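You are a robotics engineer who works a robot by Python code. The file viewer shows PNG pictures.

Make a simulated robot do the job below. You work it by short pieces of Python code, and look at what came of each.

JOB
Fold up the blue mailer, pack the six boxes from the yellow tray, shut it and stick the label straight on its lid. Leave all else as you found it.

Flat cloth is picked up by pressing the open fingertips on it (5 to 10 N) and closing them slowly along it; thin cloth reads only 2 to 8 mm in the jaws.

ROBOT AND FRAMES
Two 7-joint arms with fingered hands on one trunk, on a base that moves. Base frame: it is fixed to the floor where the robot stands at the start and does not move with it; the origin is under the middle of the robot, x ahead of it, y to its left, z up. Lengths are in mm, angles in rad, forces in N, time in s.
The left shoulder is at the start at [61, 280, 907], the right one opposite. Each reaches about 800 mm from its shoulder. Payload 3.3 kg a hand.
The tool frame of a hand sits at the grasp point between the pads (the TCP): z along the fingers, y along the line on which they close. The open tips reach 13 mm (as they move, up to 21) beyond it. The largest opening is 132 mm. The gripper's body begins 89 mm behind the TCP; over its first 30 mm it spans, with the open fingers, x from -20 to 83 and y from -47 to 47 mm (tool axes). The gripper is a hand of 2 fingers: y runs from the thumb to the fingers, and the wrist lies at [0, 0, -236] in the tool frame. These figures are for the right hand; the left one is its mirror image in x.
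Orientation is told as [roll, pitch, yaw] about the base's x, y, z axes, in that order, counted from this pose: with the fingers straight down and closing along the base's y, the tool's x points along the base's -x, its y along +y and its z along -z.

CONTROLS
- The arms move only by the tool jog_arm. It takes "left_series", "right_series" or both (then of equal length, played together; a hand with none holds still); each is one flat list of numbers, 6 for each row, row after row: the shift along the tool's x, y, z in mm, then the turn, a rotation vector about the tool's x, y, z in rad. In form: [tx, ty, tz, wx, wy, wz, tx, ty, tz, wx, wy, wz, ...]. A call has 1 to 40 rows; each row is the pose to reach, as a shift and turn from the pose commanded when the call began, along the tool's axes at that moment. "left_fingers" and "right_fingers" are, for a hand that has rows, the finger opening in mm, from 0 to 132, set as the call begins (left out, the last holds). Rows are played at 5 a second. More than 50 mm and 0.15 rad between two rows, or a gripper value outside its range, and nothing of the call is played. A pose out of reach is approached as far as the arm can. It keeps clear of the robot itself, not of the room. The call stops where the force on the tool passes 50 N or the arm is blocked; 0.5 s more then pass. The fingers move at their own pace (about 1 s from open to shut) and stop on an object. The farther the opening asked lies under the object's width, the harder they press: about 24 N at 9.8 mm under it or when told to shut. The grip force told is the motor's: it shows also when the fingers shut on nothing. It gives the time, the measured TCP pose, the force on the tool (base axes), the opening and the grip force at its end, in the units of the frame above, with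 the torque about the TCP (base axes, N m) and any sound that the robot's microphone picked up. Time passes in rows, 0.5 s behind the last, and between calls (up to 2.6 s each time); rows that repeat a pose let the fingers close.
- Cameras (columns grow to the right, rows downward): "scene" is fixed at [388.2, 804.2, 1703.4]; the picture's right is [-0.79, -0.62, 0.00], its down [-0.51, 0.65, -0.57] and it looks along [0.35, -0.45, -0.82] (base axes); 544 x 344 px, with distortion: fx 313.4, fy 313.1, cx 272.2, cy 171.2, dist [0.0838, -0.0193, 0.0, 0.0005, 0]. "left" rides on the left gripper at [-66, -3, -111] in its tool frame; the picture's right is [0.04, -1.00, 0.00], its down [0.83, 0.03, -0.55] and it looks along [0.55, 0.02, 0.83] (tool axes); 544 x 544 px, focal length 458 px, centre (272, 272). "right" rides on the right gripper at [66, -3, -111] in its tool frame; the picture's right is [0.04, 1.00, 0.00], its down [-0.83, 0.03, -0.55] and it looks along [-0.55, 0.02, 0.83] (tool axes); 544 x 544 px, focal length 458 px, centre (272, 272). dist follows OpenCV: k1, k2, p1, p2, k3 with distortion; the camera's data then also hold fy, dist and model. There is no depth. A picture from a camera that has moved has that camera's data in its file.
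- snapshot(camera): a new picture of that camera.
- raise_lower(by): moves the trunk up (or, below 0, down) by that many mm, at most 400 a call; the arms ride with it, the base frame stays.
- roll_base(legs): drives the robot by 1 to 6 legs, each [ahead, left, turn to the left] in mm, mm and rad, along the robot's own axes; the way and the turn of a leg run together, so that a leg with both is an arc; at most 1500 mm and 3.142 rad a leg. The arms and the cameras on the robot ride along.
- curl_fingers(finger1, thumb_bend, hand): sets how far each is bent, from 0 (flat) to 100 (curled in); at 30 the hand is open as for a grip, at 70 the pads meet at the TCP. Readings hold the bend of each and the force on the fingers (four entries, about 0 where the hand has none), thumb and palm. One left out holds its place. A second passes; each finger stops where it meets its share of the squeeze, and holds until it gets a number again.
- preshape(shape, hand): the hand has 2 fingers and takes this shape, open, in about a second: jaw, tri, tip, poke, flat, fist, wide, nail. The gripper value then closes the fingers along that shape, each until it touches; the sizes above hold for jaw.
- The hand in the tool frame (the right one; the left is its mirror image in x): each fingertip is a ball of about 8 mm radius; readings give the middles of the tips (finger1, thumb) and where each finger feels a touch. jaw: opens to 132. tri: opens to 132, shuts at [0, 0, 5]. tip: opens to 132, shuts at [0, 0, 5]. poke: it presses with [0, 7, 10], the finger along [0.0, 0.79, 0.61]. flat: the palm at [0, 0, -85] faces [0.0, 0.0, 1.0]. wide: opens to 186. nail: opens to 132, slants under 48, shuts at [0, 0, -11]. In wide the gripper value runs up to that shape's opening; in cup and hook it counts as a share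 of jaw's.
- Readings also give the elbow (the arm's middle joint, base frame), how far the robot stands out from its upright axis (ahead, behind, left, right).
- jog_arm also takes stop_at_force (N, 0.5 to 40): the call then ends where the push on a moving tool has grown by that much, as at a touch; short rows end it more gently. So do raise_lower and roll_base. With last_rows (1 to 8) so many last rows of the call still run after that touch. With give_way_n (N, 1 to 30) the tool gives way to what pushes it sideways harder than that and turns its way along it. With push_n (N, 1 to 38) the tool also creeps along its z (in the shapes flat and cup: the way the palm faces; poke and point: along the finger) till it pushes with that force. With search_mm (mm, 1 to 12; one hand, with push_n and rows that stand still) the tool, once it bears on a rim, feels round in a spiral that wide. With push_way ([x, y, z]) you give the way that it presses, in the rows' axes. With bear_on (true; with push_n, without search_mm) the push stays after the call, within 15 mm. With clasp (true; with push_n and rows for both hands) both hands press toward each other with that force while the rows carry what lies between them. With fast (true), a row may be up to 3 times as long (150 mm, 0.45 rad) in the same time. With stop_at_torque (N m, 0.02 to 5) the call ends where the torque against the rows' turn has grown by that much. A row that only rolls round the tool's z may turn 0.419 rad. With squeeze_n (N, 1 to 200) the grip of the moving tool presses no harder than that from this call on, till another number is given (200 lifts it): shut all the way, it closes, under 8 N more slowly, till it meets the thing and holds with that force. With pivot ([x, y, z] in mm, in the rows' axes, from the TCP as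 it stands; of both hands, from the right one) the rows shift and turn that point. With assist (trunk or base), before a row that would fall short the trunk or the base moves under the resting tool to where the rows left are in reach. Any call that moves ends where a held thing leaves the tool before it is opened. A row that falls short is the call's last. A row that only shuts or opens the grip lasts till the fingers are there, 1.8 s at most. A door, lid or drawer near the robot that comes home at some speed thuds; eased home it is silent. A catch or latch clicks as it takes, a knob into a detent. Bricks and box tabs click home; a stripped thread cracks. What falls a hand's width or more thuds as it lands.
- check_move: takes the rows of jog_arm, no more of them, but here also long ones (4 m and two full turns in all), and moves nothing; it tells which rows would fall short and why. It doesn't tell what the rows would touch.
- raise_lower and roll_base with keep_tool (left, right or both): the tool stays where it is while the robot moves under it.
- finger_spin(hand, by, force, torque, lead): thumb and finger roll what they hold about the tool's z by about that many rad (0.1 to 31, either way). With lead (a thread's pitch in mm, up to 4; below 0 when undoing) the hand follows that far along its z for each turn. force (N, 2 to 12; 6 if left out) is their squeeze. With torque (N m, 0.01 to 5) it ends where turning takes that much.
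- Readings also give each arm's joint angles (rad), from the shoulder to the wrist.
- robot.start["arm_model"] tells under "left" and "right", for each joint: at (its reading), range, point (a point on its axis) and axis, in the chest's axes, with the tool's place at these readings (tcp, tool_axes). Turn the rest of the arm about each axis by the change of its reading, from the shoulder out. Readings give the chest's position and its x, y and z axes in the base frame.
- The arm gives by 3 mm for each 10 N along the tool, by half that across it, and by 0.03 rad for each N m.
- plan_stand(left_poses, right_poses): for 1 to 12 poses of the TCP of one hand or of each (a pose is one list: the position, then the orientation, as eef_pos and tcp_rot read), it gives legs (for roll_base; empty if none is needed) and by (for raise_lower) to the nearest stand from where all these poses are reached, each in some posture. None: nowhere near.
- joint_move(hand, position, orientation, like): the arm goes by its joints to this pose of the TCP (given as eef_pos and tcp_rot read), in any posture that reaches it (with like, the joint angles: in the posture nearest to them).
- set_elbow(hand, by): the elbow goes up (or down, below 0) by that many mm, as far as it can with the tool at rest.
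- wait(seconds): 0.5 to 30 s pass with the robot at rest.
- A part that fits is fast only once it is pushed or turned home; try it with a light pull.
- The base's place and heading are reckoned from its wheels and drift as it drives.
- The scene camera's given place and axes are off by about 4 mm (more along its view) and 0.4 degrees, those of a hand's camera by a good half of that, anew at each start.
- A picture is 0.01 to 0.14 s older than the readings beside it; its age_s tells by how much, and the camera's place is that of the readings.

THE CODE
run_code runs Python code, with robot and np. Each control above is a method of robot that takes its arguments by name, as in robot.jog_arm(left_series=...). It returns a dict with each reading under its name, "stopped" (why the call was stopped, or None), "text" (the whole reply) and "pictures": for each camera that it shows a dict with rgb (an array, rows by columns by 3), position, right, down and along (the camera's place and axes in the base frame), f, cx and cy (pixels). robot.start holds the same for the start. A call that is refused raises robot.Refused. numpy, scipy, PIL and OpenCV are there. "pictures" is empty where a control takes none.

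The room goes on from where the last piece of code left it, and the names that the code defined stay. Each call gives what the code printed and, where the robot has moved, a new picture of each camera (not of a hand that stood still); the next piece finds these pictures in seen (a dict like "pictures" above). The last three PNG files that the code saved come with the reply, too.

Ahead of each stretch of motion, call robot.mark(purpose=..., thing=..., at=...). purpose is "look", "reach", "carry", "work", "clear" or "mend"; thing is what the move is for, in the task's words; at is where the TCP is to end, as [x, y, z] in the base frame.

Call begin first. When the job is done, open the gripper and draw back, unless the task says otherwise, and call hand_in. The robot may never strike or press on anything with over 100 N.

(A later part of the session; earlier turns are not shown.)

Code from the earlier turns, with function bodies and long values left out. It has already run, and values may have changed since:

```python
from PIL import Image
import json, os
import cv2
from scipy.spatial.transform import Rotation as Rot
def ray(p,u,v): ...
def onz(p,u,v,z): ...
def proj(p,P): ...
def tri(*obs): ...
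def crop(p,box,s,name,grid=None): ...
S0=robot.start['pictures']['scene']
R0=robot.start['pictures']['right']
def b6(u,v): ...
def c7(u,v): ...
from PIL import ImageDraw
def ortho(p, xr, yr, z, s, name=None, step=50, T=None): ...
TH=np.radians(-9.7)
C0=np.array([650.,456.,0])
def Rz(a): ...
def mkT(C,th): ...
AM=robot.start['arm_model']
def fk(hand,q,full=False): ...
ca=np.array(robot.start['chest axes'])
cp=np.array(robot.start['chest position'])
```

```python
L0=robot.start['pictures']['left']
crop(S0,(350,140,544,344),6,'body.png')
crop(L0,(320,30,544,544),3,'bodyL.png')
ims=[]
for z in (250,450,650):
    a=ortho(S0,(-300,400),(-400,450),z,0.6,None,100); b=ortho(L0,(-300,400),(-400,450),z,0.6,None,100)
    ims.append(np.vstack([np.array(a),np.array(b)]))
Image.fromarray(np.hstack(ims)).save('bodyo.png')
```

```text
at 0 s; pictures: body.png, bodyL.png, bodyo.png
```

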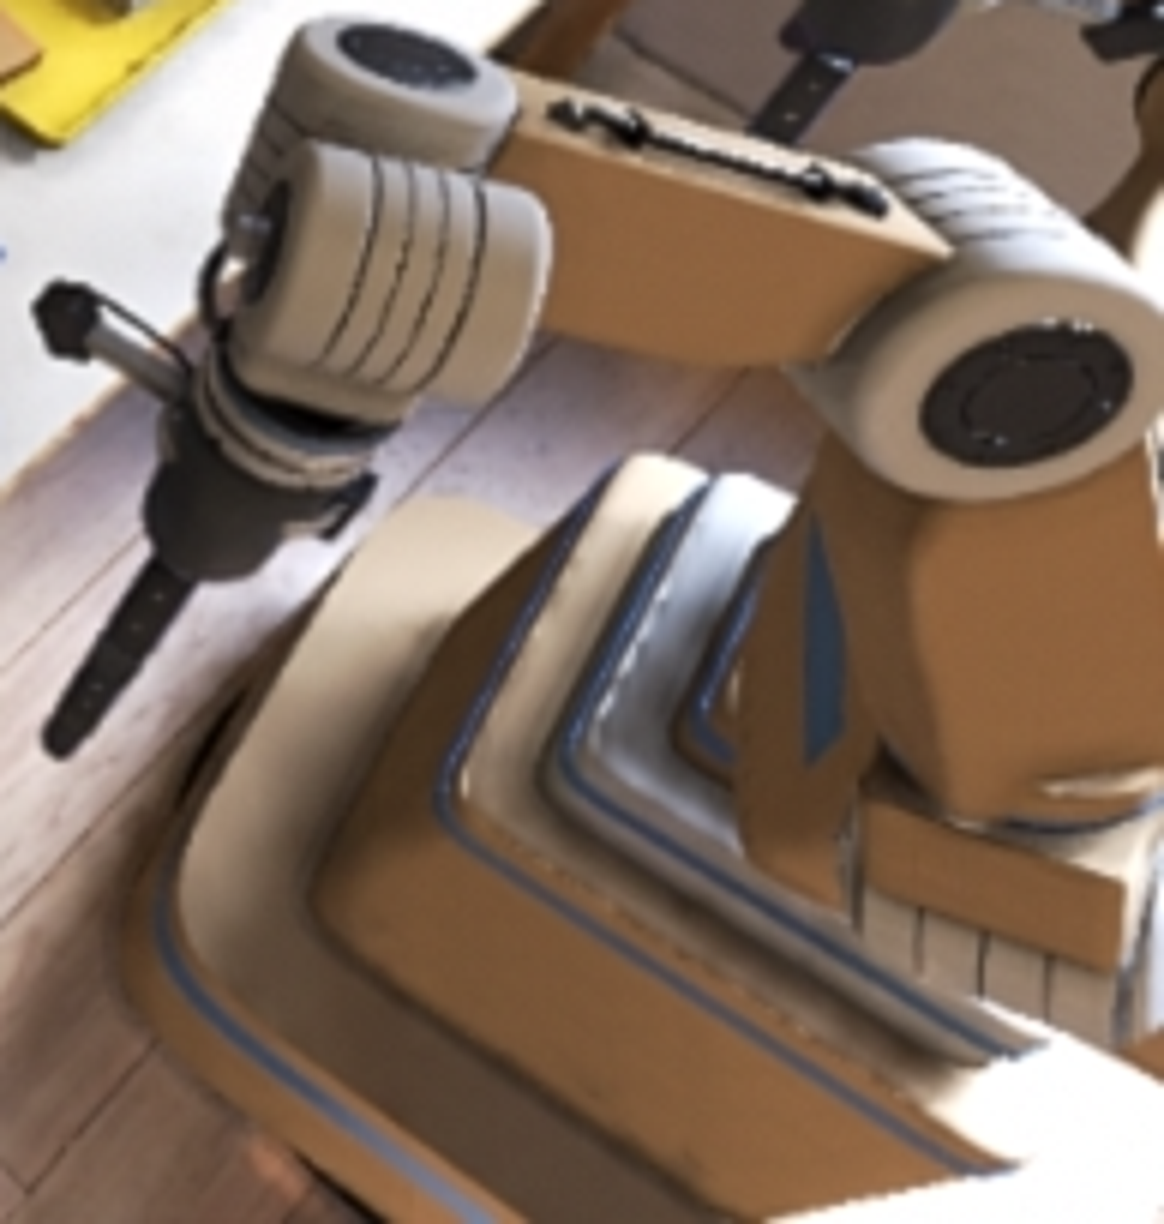

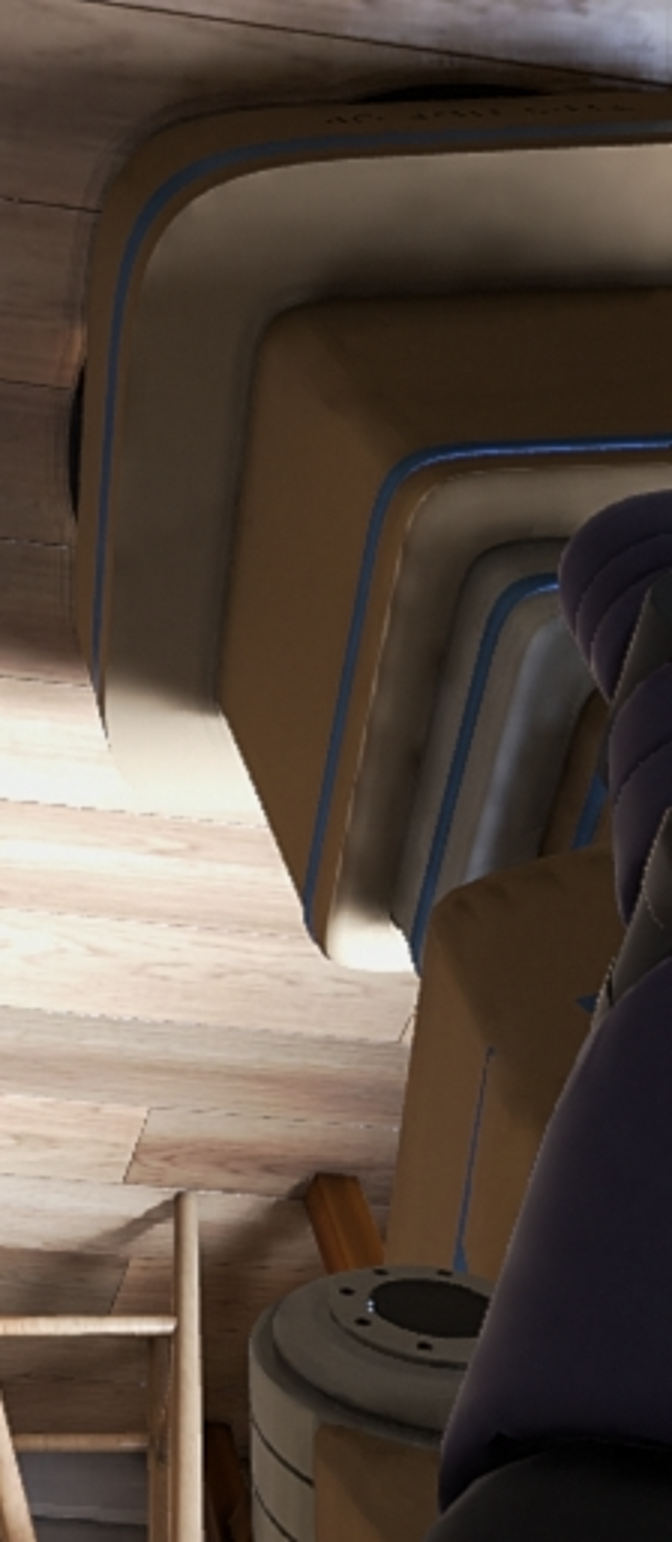

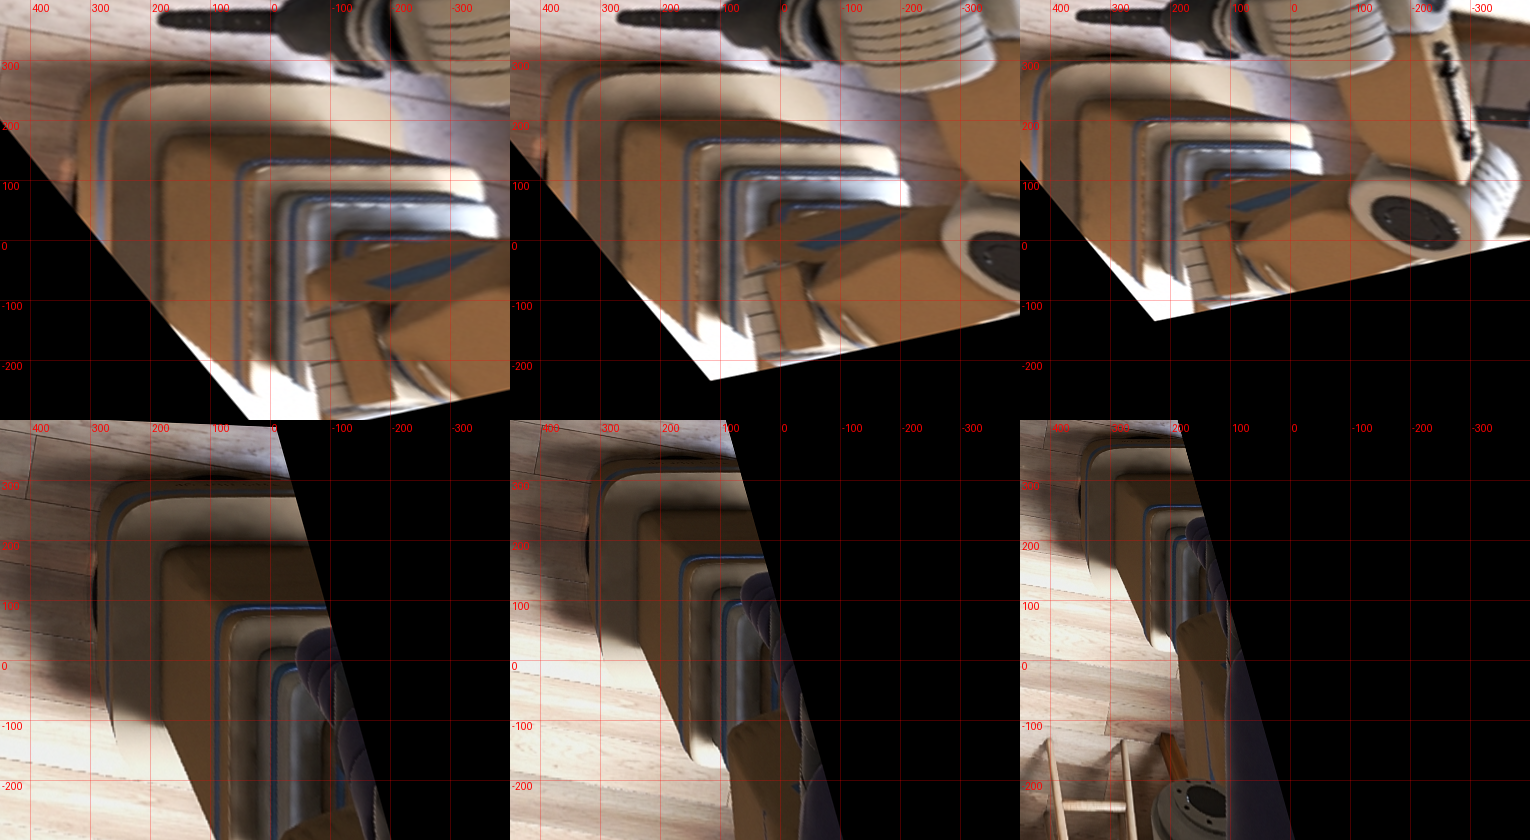

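```python
from scipy.optimize import least_squares
print('leg foot', onz(R0,527,172,0), (onz(R0,527,172,0)-C0)@Rz(TH), (onz(R0,535,156,0)-C0)@Rz(TH))
def rodr(a,t):
    K=np.array([[0,-a[2],a[1]],[a[2],0,-a[0]],[-a[1],a[0],0]]); return np.eye(3)+np.sin(t)*K+(1-np.cos(t))*K@K
AMn={h:dict(p=np.array(AM[h]['point']),a=np.array([np.array(a)/np.linalg.norm(a) for a in AM[h]['axis']]),at=np.array(AM[h]['at']),tcp=np.array(AM[h]['tcp']),Rt=Rot.from_matrix(np.array(AM[h]['tool_axes']).T).as_matrix(),rng=np.array(AM[h]['range'])) for h in AM}
def fk(hand,q,full=False):
    m=AMn[hand]; R=np.eye(3); t=np.zeros(3); pts=np.zeros((7,3));axs=np.zeros((7,3))
    for i in range(7):
        p=m['p'][i];a=m['a'][i]; pts[i]=R@p+t; axs[i]=R@a
        Ri=rodr(a,q[i]-m['at'][i]); t=t+R@(p-Ri@p); R=R@Ri
    P=R@m['tcp']+t; Rt=R@m['Rt']
    return (P,Rt,pts,axs) if full else (P,Rt)
def ik(hand,P,R,q0,iters=60,center=0.1):
    m=AMn[hand]; lo,hi=m['rng'].T; q=np.array(q0,float); mid=(lo+hi)/2; half=(hi-lo)/2
    for it in range(iters):
        p,r,pts,axs=fk(hand,q,True)
        e=np.r_[(P-p)/300,Rot.from_matrix(R@r.T).as_rotvec()]
        J=np.vstack([np.cross(axs,p-pts).T/300,axs.T])
        w=np.ones(7)
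        for k in range(3):
            Jw=J*w; Ji=Jw.T@np.linalg.inv(Jw@Jw.T+1e-4*np.eye(6))
            g=-((q-mid)/half)**5*center*(1 if it<iters-10 else 0)
            dq=w*(Ji@e+(np.eye(7)-Ji@Jw)@(g*w))
            bad=((q>=hi-1e-6)&(dq>0))|((q<=lo+1e-6)&(dq<0))
            if not bad.any(): break
            w[bad]=0
        n=np.abs(dq).max()
        if n>0.3: dq*=0.3/n
        q=np.clip(q+dq,lo,hi)
        if n<2e-4: break
    p,r=fk(hand,q)
    return q,np.linalg.norm(P-p),np.linalg.norm(Rot.from_matrix(R@r.T).as_rotvec()),np.min(np.minimum(q-lo,hi-q))
RD=np.diag([-1.,1,-1])
def ori(zdir,ydir):
    z=np.array(zdir,float);z/=np.linalg.norm(z);y=np.array(ydir,float);y-=z*(y@z);y/=np.linalg.norm(y)
    return np.stack([np.cross(y,z),y,z],1)
qn=np.array([0.6,0.5,0.6,1.3,-0.6,-1.0,0.])
tests={'ctr vert':([0,0,5],[0,0,-1]),'ctr lean':([0,0,5],[.3,-.4,-1]),'front':([-150,40,5],[.6,-.3,-1]),'notch':([155,130,5],[0,-.7,-1]),'notch v':([155,130,5],[0,0,-1]),'wing':([0,280,5],[0,-.7,-1]),'wingv':([0,280,5],[0,0,-1]),'wingtop':([0,130,140],[0,0,-1]),'wing in':([0,60,60],[0,0.2,-1]),'lidtop':([60,0,290],[1,-.3,-.5]),'behind':([95,100,60],[-.2,-.5,-1]),'tray':([110,450,30],[0,0,-1])}
for H in (1100,1200,1280,1360):
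    print('chest z',H)
    for k,(p,zd) in tests.items():
        P=np.array(p)+[410-10,0,820-H]
        q,e,er,mg=ik('left',P,ori(zd,[0,-1,0]),qn,100)
        print('  %-9s err %5.1f %4.2f margin %.2f'%(k,e,er,mg),np.round(q,2).tolist())
```

```text
leg foot [611.1 707.4   0. ] [-80.7 241.2   0. ] [-122.4  239.4    0. ]
chest z 1100
  ctr vert  err  41.1 0.08 margin 0.00 [0.76, -0.4, -0.55, 1.24, 0.22, -2.01, -1.08]
  ctr lean  err 216.8 0.57 margin 0.00 [1.23, -0.4, 2.57, 1.7, -1.47, -2.01, -2.2]
  front     err   3.4 0.01 margin 0.00 [2.05, -0.4, -1.92, 2.51, -1.34, -0.54, 2.87]
  notch     err   0.0 0.00 margin 0.27 [1.25, -0.04, 0.65, 0.3, -0.76, -1.6, -0.97]
  notch v   err   0.0 0.00 margin 0.16 [1.34, -0.24, -0.03, 0.31, -0.23, -1.67, -1.1]
  wing      err   0.0 0.00 margin 0.36 [1.61, 1.0, -1.7, 1.57, -1.1, 0.53, 0.67]
  wingv     err 210.5 0.05 margin 0.00 [-0.1, -0.17, 0.11, 2.11, -0.25, -2.01, -1.47]
  wingtop   err 346.2 0.19 margin 0.00 [-0.23, 0.05, -0.33, 2.27, 0.05, -2.01, -1.1]
  wing in   err 122.0 0.31 margin 0.00 [0.54, -0.07, -0.66, 1.71, 0.22, -2.01, -1.07]
  lidtop    err   0.0 0.00 margin 0.04 [1.14, -0.12, -0.85, 2.03, 0.31, -1.97, -1.0]
  behind    err  38.0 0.19 margin 0.00 [0.96, -0.4, 0.41, 1.14, -0.18, -2.01, -1.25]
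  tray      err   0.0 0.00 margin 0.14 [1.43, 0.44, 0.19, 0.18, -1.19, -1.71, -0.85]
chest z 1200
  ctr vert  err   0.0 0.00 margin 0.02 [0.62, -0.38, -0.58, 1.19, 0.2, -1.91, -1.08]
  ctr lean  err   0.0 0.00 margin 0.42 [1.27, 0.2, -1.58, 1.62, -1.05, -0.47, 1.18]
  front     err   0.0 0.00 margin 0.21 [0.19, 0.29, -1.09, 2.3, -0.54, -1.68, 0.04]
  notch     err   7.4 0.01 margin 0.28 [1.11, -0.12, 0.63, 0.33, 0.0, -1.46, -1.74]
  notch v   err  14.9 0.01 margin 0.15 [1.15, -0.25, -0.11, 0.33, 0.0, -1.5, -1.31]
  wing      err   0.0 0.00 margin 0.42 [1.25, 0.92, -1.55, 1.38, -1.04, 0.41, 0.48]
  wingv     err  36.5 0.05 margin 0.00 [0.28, -0.0, -0.02, 1.77, 0.03, -2.01, -1.59]
  wingtop   err  63.6 0.12 margin 0.00 [1.46, -0.25, 0.39, 0.03, -1.47, -2.01, 0.14]
  wing in   err  45.3 0.15 margin 0.00 [0.54, -0.22, -0.63, 1.47, 0.05, -2.01, -0.98]
  lidtop    err   0.0 0.00 margin 0.24 [0.83, -0.03, -0.85, 2.12, -0.2, -1.77, -0.57]
  behind    err   0.0 0.00 margin 0.11 [1.03, -0.27, 0.56, 0.71, -0.5, -1.9, -1.05]
  tray      err   0.0 0.00 margin 0.36 [1.14, 0.41, 0.18, 0.39, -0.94, -1.57, -1.07]
chest z 1280
  ctr vert  err   0.0 0.00 margin 0.06 [0.83, -0.34, -0.48, 0.61, -1.02, -1.4, 0.01]
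  ctr lean  err   0.0 0.00 margin 0.42 [0.52, 0.04, -0.69, 1.37, -1.04, -1.04, 0.16]
  front     err   0.0 0.00 margin 0.34 [-0.25, 0.02, -1.06, 2.01, 1.13, -1.02, -1.86]
  notch     err  36.9 0.03 margin 0.06 [1.08, -0.05, 0.69, 0.1, 0.0, -1.24, -1.82]
  notch v   err  40.7 0.02 margin 0.00 [1.16, -0.26, -0.1, 0.04, -0.0, -1.21, -1.3]
  wing      err   0.0 0.00 margin 0.43 [1.02, 0.78, -1.42, 1.08, -1.04, 0.38, 0.24]
  wingv     err   0.0 0.00 margin 0.14 [0.34, -0.07, 0.19, 1.51, -0.45, -1.87, -1.29]
  wingtop   err 121.9 0.08 margin 0.00 [0.19, 0.02, -0.43, 1.88, 0.22, -2.01, -1.28]
  wing in   err   0.0 0.00 margin 0.05 [0.61, -0.28, -0.64, 1.19, 0.04, -1.96, -0.95]
  lidtop    err   0.0 0.00 margin 0.41 [0.82, 0.13, -0.98, 2.07, -0.63, -1.6, 0.02]
  behind    err   0.0 0.00 margin 0.24 [1.06, -0.17, 0.42, 0.31, -0.26, -1.53, -1.29]
  tray      err   0.0 0.00 margin 0.36 [0.99, 0.33, 0.15, 0.39, -0.3, -1.41, -1.63]
chest z 1360
  ctr vert  err   5.7 0.02 margin 0.00 [0.75, -0.4, -0.51, 0.38, -0.28, -1.2, -0.67]
  ctr lean  err   0.0 0.00 margin 0.38 [0.39, -0.02, -0.67, 1.13, -0.55, -0.91, -0.4]
  front     err   0.0 0.00 margin 0.54 [-0.22, 0.13, -1.01, 1.73, 0.62, -0.86, -1.26]
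  notch     err  77.7 0.07 margin 0.25 [0.86, -0.15, 0.74, 0.4, 0.0, -1.3, -1.9]
  notch v   err  74.3 0.03 margin 0.16 [0.89, -0.24, -0.16, 0.33, 0.01, -1.25, -1.31]
  wing      err   0.0 0.00 margin 0.40 [0.61, 0.21, 0.74, 0.44, -0.97, -1.33, -1.33]
  wingv     err   0.0 0.00 margin 0.17 [0.64, 0.32, -0.5, 0.92, -1.3, -1.01, -0.06]
  wingtop   err   0.0 0.00 margin 0.02 [0.44, -0.14, -0.38, 1.53, 0.09, -1.99, -1.25]
  wing in   err   0.0 0.00 margin 0.10 [0.8, -0.3, -0.57, 0.59, -0.92, -1.49, -0.06]
  lidtop    err   0.0 0.00 margin 0.27 [0.36, -0.11, -1.1, 1.9, 1.19, -1.0, -1.9]
  behind    err  31.1 0.02 margin 0.02 [1.06, -0.14, 0.46, 0.06, 0.0, -1.29, -1.58]
  tray      err  30.1 0.01 margin 0.03 [1.02, 0.3, 0.17, 0.06, 0.0, -1.12, -1.9]
at 0 s; pictures: none, as the robot has not moved
```

```python
a=np.array(crop(R0,(0,170,110,400),5,'t.png'));b=np.array(crop(R0,(434,170,544,400),5,'t.png'));c=np.array(crop(L0,(0,190,110,420),5,'t.png'))
g=(np.hstack([a,b,c])/255.)**0.55*255
Image.fromarray(g.astype(np.uint8)).save('fing.png')
os.remove('t.png')
```

```text
at 0 s; pictures: fing.png
```

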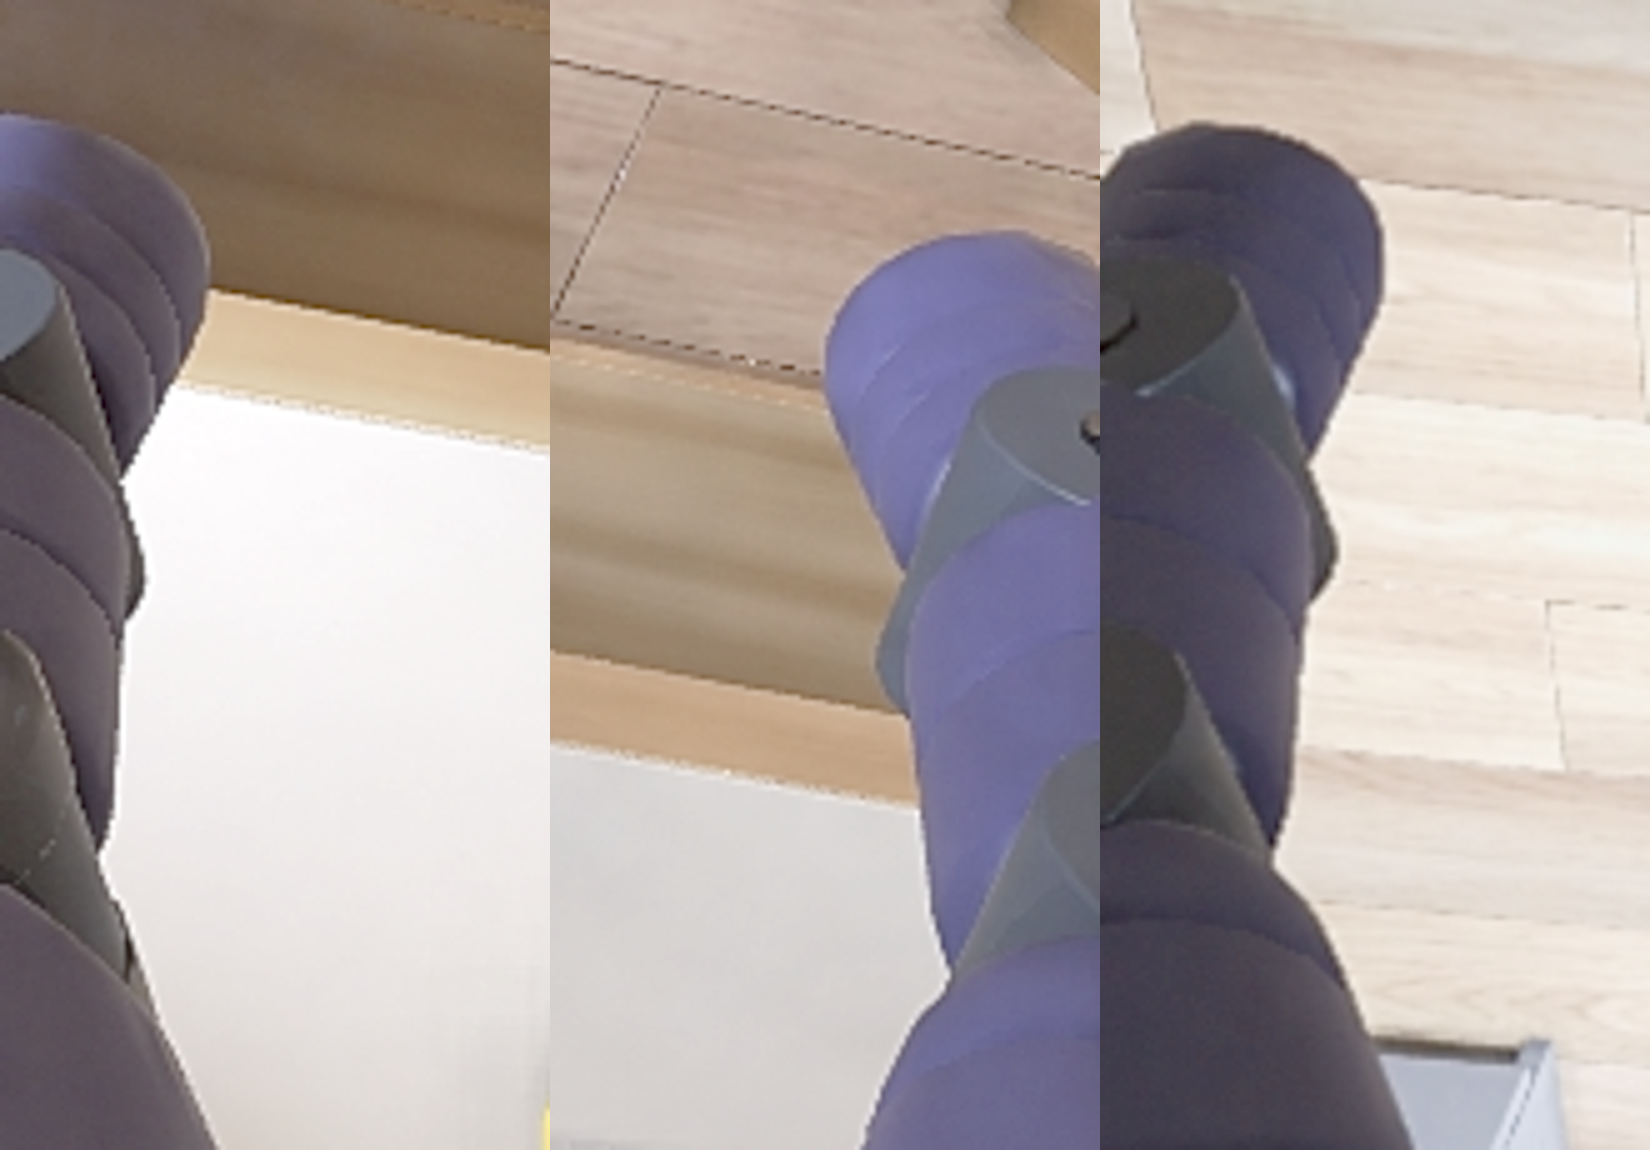

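```python
ST={}
def upd(r,show=True):
    for k,v in r.items():
        if k not in('pictures','text'): ST[k]=v
    ST['text']=r.get('text')
    if show: print(r['text'])
    return r
upd(robot.start,False)
robot.mark(purpose='reach',thing='blue mailer',at=[640,470,1000])
r=upd(robot.raise_lower(by=360))
```

```text
time_s: 4.9
left_eef_pos: [379.9, 422.3, 1343.8]
left_tcp_rot: [0.003, -0.004, -0.002]
left_force: [-0.1, -0.6, -0.9]
left_moment: [0.04, -0.01, -0.03]
left_gripper_width: 131.9
left_grip_force: 0.1
left_shape: jaw
left_bend: [30.0, 30.0]
left_finger forces: [0.0, 0.1, 0.0, 0.0, 0.0, 0.0]
left_fingertips: [[0.1, 73.9, 5.7], [0.1, -75.2, 4.3]]
left_joint angles: [2.539, -0.066, 2.482, 0.929, -1.222, 2.005, 2.986]
left_elbow: [206.6, 275.8, 1496.4]
right_eef_pos: [242.3, 56.8, 1374.5]
right_tcp_rot: [-0.002, -0.118, 0.002]
right_force: [0.1, -0.1, -0.4]
right_moment: [-0.01, 0.01, 0.03]
right_gripper_width: 131.7
right_grip_force: 0.1
right_shape: jaw
right_bend: [30.0, 30.0]
right_finger forces: [0.0, 0.0, 0.0, 0.0, 0.1, 0.0]
right_fingertips: [[0.6, 74.1, 4.9], [0.9, -73.7, 4.5]]
right_joint angles: [2.791, -0.337, -2.133, 0.841, 0.894, 1.878, -2.817]
right_elbow: [129.8, -160.5, 1517.1]
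trunk travel left (down, up): [-552.0, 209.0]
robot x, y, heading: [-1.0, -3.4, 0.002]
stands out: [470.0, 280.0, 505.0, 344.0]
chest position: [5.8, 0.9, 1271.1]
chest axes: [[0.9999, 0.0, -0.0132], [0.0, 1.0, -0.0016], [0.0132, 0.0016, 0.9999]]
the right hand was carried 37.0 mm aside
at 5 s; pictures: scene, right, left
```

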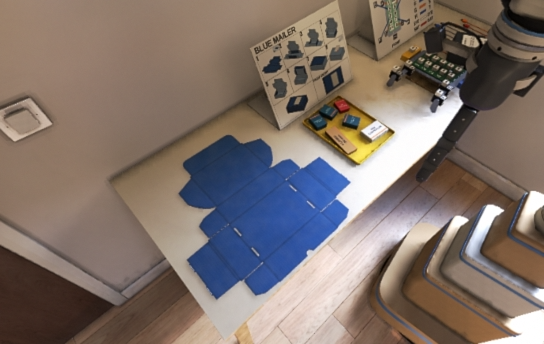

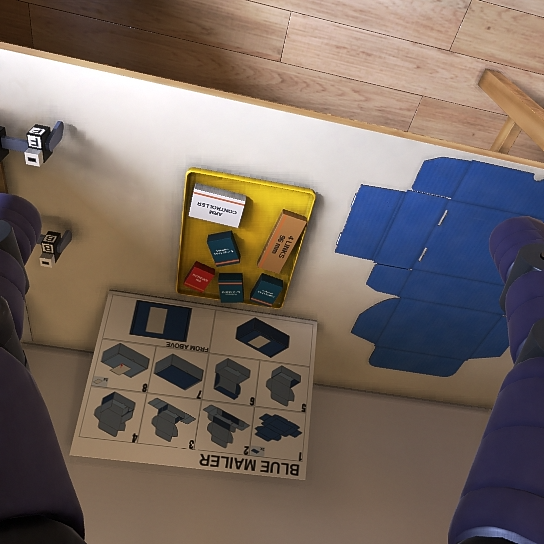

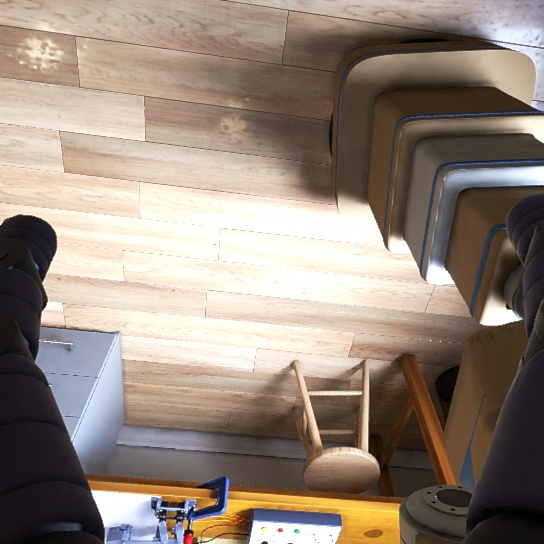

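```python
R1=seen['right'];S1=seen['scene']
im=Image.fromarray(R1['rgb']).crop((60,280,330,490)).rotate(180).resize((270*6,210*6),Image.LANCZOS); im.save('card.png')
crop(R1,(320,130,544,390),5,'r1.png')
crop(R1,(170,160,330,320),7,'tray1.png')
```

```text
at 5 s; pictures: card.png, r1.png, tray1.png
```

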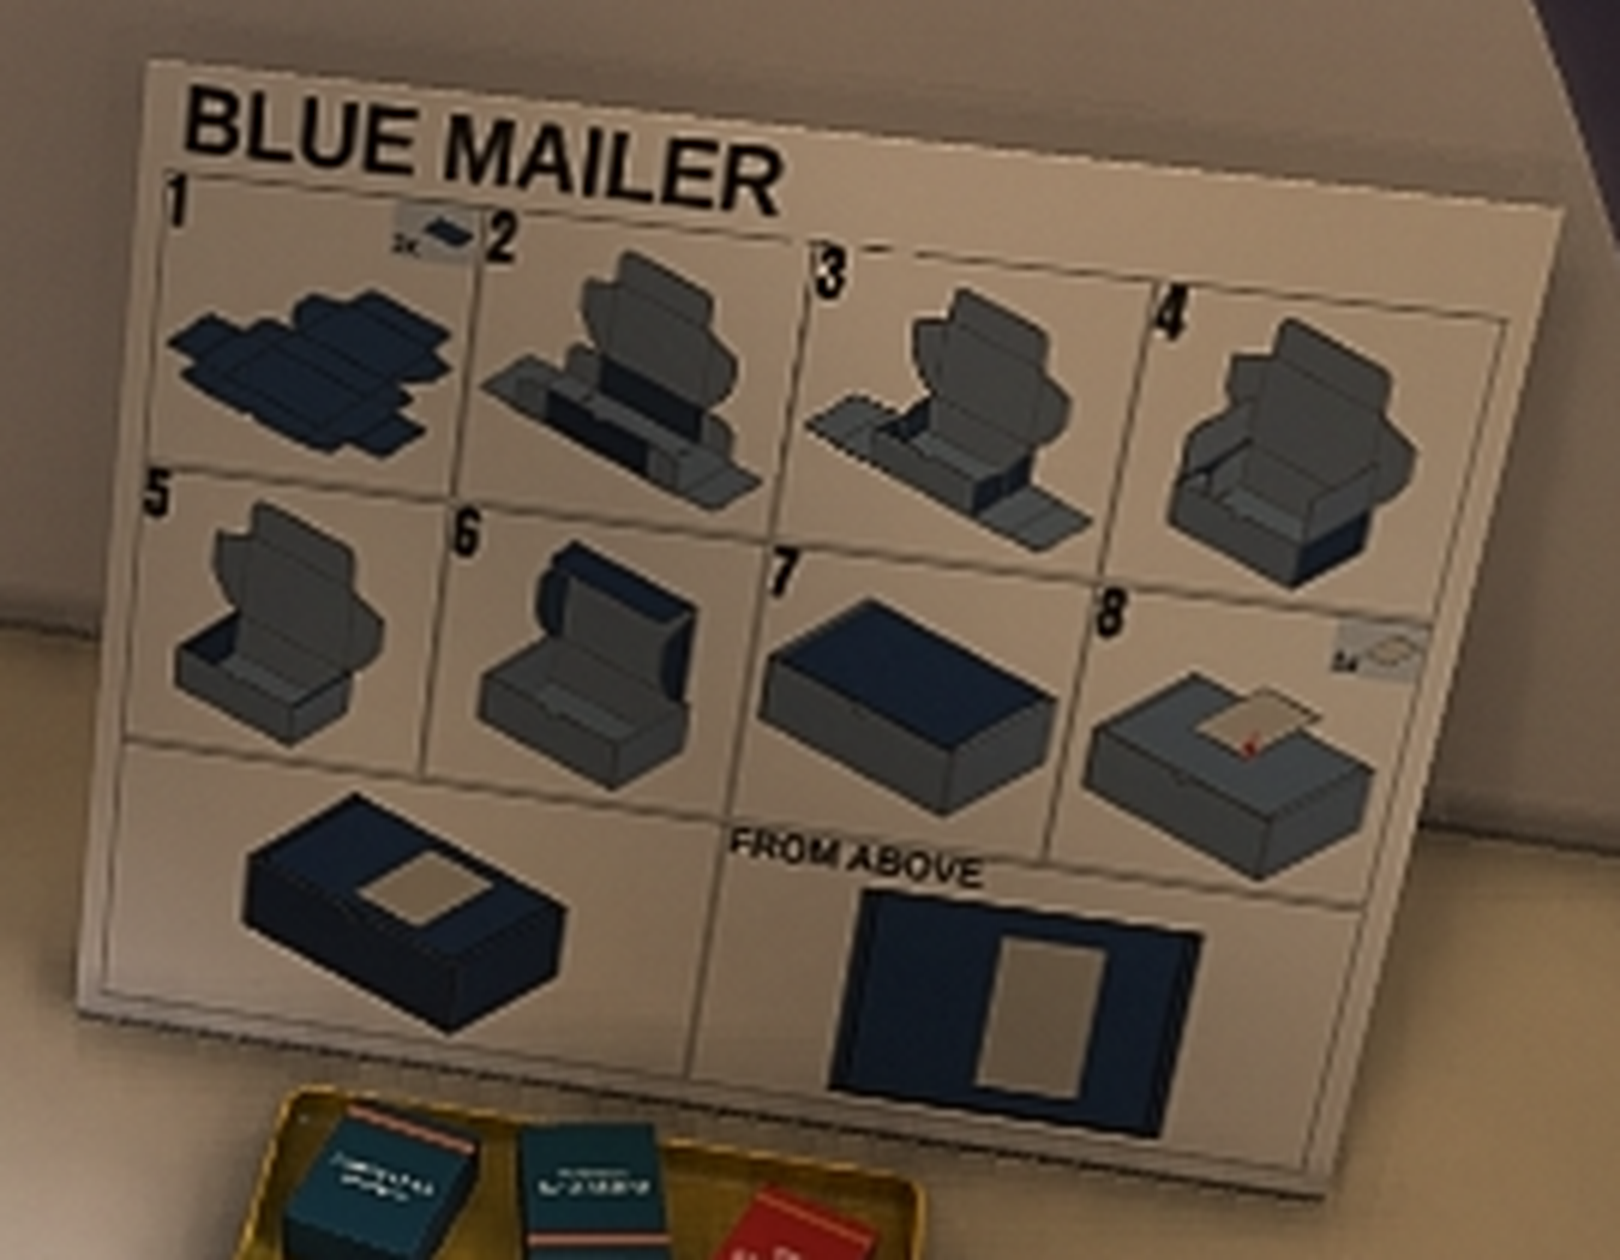

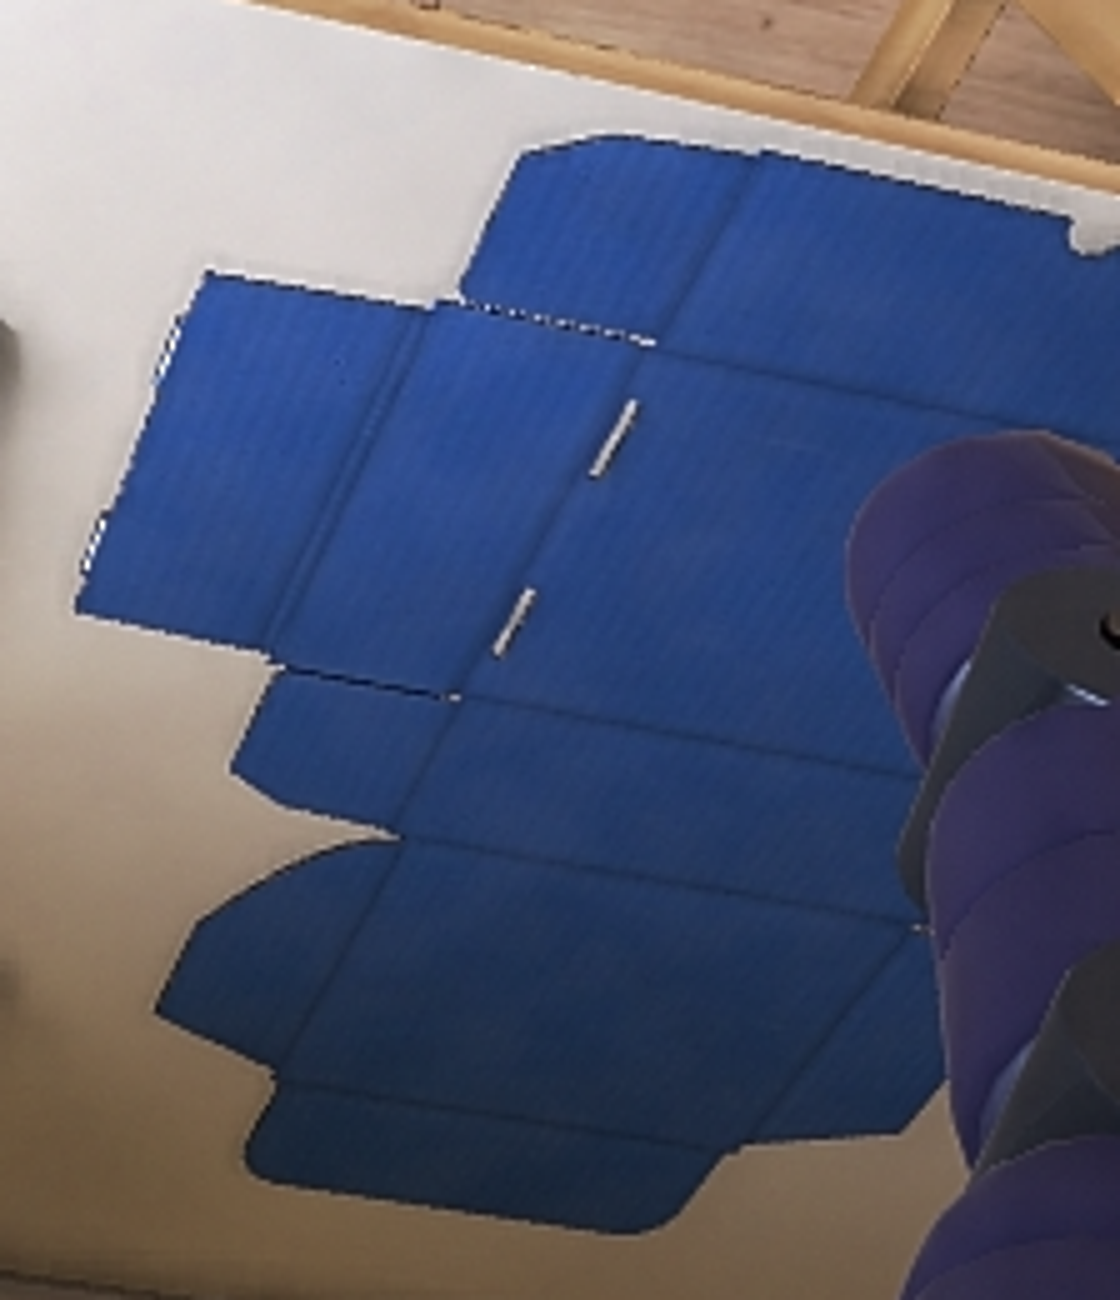

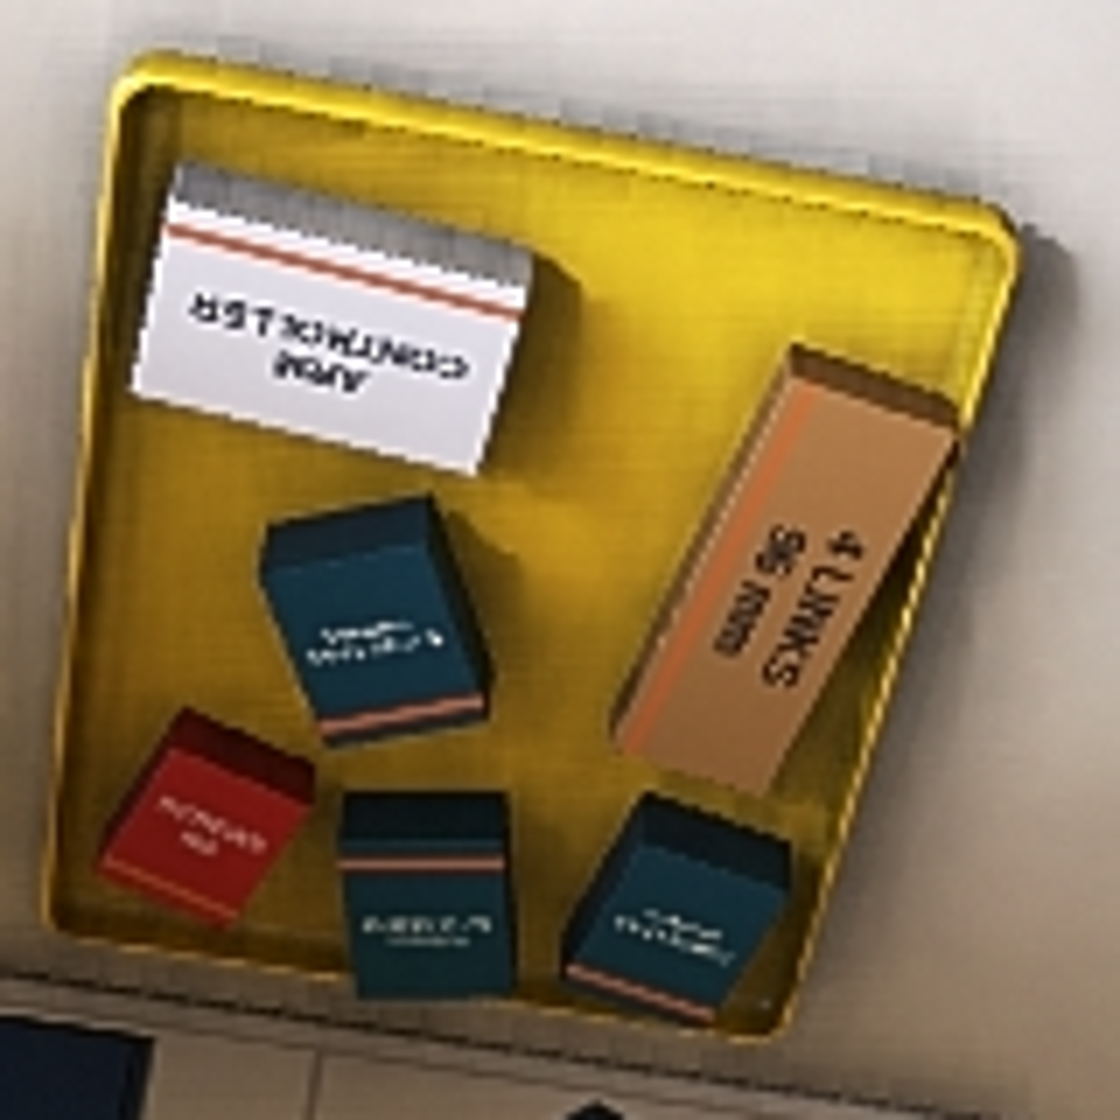

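```python
def cc(box,s):
    return lambda u,v:(box[0]+(u+.5)/s-.5,box[1]+(v+.5)/s-.5)
r5=cc((320,130),5); r3=cc((80,340),3)
pts={'iw near':((207,270),(1142,373),(1052,186)),'iw far':((76,609),(956,221),(892,449)),'back ear':((231,770),(779,234),(1043,563)),'front ear':((521,154),(1132,537),None),'V r':((399,836),(657,287),None),'dust r':((155,1013),(605,113),None),'V l':((920,929),(333,524),None),'dust l':((900,1132),(111,440),None),'slot1':((614,439),(905,506),None),'slot2':((514,623),(798,409),None),'slit f':((655,343),(965,549),None),'slit b':((455,697),(756,358),None)}
for k,(a,b,c) in pts.items():
    X,e=tri((R1,*r5(*a)),(S0,*b6(*b)))
    s='%-10s %s %s box %s'%(k,X,e,(X-C0)@Rz(TH))
    if c: s+='  R0R1 %s %s'%tri((R1,*r5(*a)),(R0,*r3(*c)))
    print(s)
print('leg', (onz(R1,487,70,0)-C0)@Rz(TH), (onz(R1,478,85,0)-C0)@Rz(TH),(onz(R1,500,70,0)-C0)@Rz(TH))
crop(R1,(440,40,544,180),8,'leg.png')
```

```text
iw near    [527.8 206.  824.5] [5.3, 5.3] box [ -78.4 -267.   824.5]  R0R1 [522.9 206.1 824.5] [1.5, 1.5]
iw far     [665.8 181.7 825.5] [5.3, 5.3] box [  61.8 -267.7  825.5]  R0R1 [662.2 182.5 822.8] [1.2, 1.2]
back ear   [742.3 251.6 823.3] [5.4, 5.4] box [ 125.4 -186.   823.3]  R0R1 [737.5 252.7 821.5] [0.6, 0.6]
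front ear  [481.9 296.6 824.3] [4.0, 4.0] box [-138.9 -185.5  824.3]
V r        [775.4 324.1 821.4] [5.5, 5.5] box [ 145.8 -108.9  821.4]
dust r     [880.1 243.3 823.6] [5.6, 5.6] box [ 262.7 -170.8  823.6]
V l        [815.9 547.4 820.8] [4.5, 4.5] box [148.1 118.1 820.8]
dust l     [942.9 584.7 822.2] [6.0, 6.0] box [267.  176.2 822.2]
slot1      [584.3 354.7 824.4] [4.2, 4.2] box [ -47.7 -110.9  824.4]
slot2      [664.1 341.1 824.4] [4.1, 4.1] box [  33.2 -110.9  824.4]
slit f     [545.7 357.  825.8] [4.0, 4.0] box [ -86.2 -115.2  825.8]
slit b     [701.6 328.5 823.2] [4.9, 4.9] box [  72.4 -117.   823.2]
leg [-125.2  247.     0. ] [-78.3 242.2   0. ] [-133.6  285.9    0. ]
at 5 s; pictures: leg.png
```

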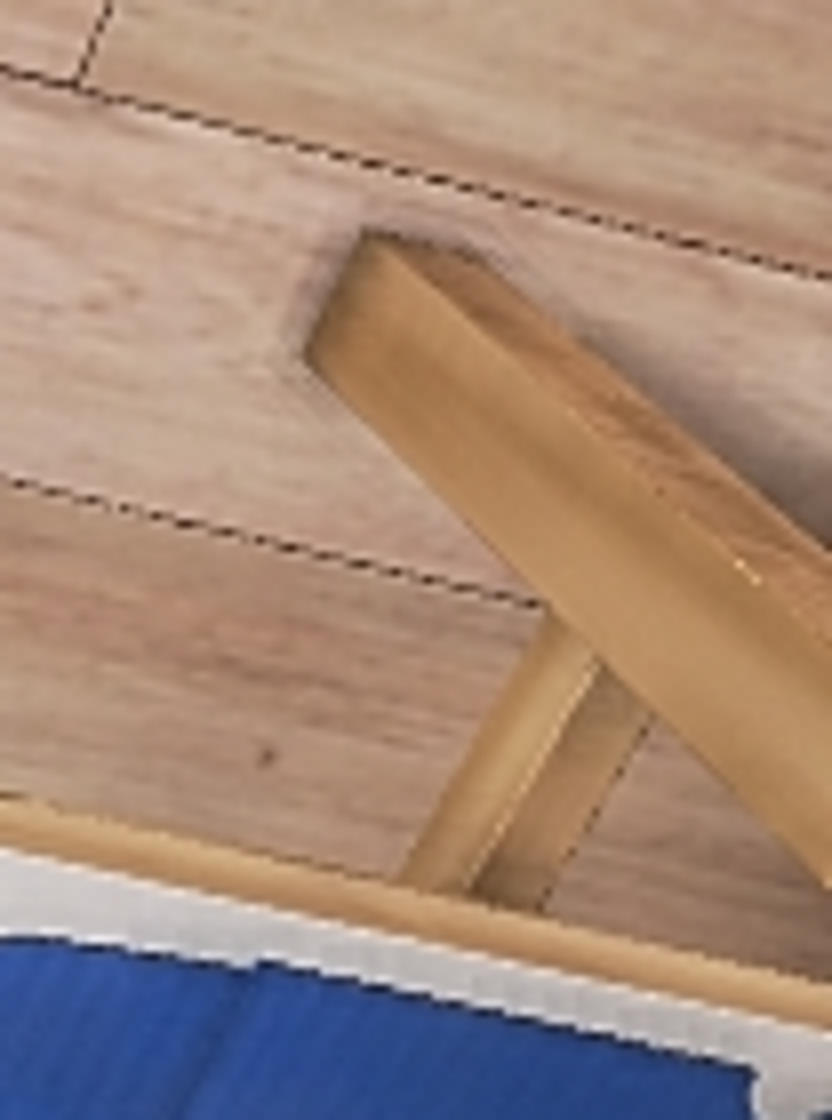

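```python
def leg_to(target,heading):
    x,y,h=ST['robot x, y, heading']
    d=Rz(-h)[:2,:2]@(np.array(target[:2])-[x,y]); th=heading-h
    if abs(th)<1e-6: return [float(d[0]),float(d[1]),0.]
    V=np.array([[np.sin(th),-(1-np.cos(th))],[1-np.cos(th),np.sin(th)]])/th
    a=np.linalg.solve(V,d); return [float(a[0]),float(a[1]),float(th)]
tg=C0+Rz(TH)@[-380,-62,0]
lg=leg_to(tg,TH); print(tg,lg)
robot.mark(purpose='reach',thing='blue mailer',at=[640,470,1000])
r=upd(robot.roll_base(legs=[lg]))
```

```text
[265.  458.9   0. ] [226.70675520974922, 483.5102170419918, -0.17129693744344995]
time_s: 8.7
left_eef_pos: [711.9, 804.9, 1344.3]
left_tcp_rot: [0.003, -0.005, -0.172]
left_force: [0.0, 0.0, 0.2]
left_moment: [0.0, 0.03, 0.02]
left_gripper_width: 131.9
left_grip_force: 0.1
left_shape: jaw
left_bend: [30.0, 30.0]
left_finger forces: [0.0, 0.1, 0.1, 0.1, 0.0, 0.0]
left_fingertips: [[0.1, 73.9, 5.7], [0.1, -75.2, 4.3]]
left_joint angles: [2.541, -0.07, 2.48, 0.932, -1.222, 2.005, 2.986]
left_elbow: [519.1, 696.5, 1498.8]
right_eef_pos: [513.4, 470.6, 1376.1]
right_tcp_rot: [0.004, -0.12, -0.173]
right_force: [-0.2, -1.1, -0.4]
right_moment: [-0.01, 0.0, 0.0]
right_gripper_width: 131.7
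right_grip_force: 0.1
right_shape: jaw
right_bend: [30.0, 30.0]
right_finger forces: [0.0, 0.0, 0.1, 0.0, 0.0, 0.0]
right_fingertips: [[0.6, 74.1, 4.9], [0.9, -73.7, 4.5]]
right_joint angles: [2.794, -0.333, -2.138, 0.845, 0.902, 1.873, -2.813]
right_elbow: [370.0, 274.8, 1516.7]
trunk travel left (down, up): [-552.0, 209.0]
robot x, y, heading: [269.6, 456.5, -0.171]
stands out: [470.0, 300.0, 504.0, 345.0]
chest position: [273.0, 457.8, 1269.6]
chest axes: [[0.9852, -0.171, -0.0131], [0.171, 0.9853, -0.0014], [0.0132, -0.0009, 0.9999]]
at 9 s; pictures: scene, right, left
```

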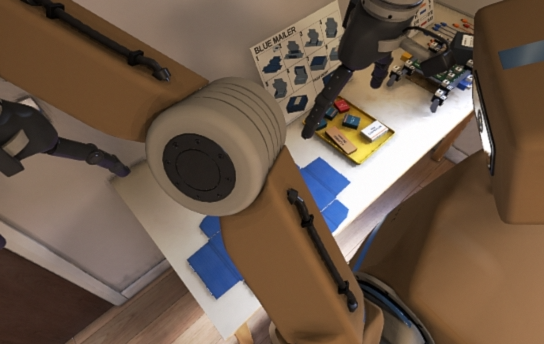

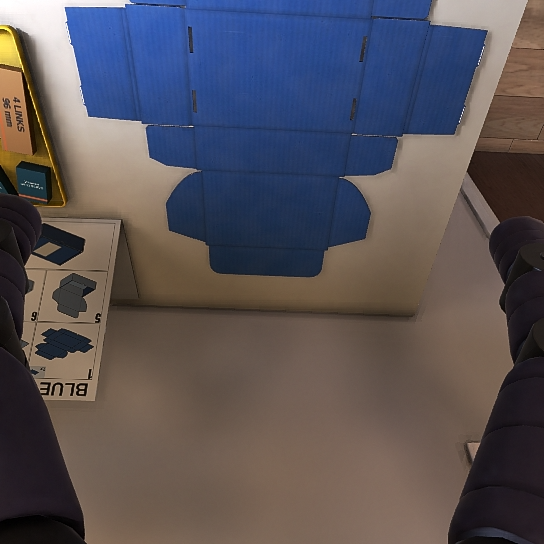

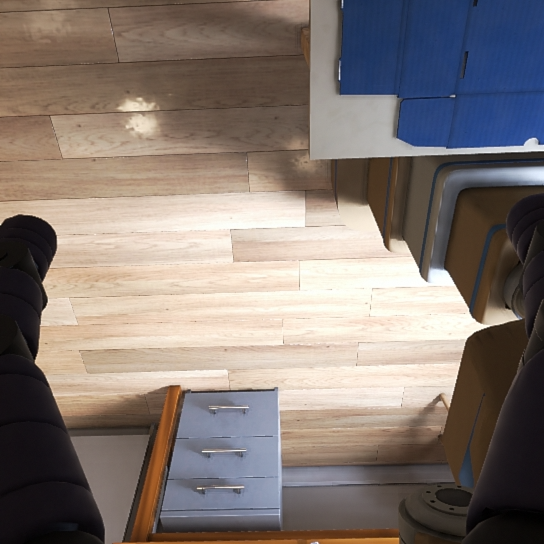

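```python
R2=seen['right'];L2=seen['left']
C1=C0+Rz(TH)@[-7,3,0]
ortho(R2,(-200,420),(-340,340),823,2.2,'o_r.png',50,T=mkT(C1,TH))
ortho(L2,(-200,100),(-100,340),823,3,'o_l.png',50,T=mkT(C1,TH))
```

```text
at 9 s; pictures: o_r.png, o_l.png
```

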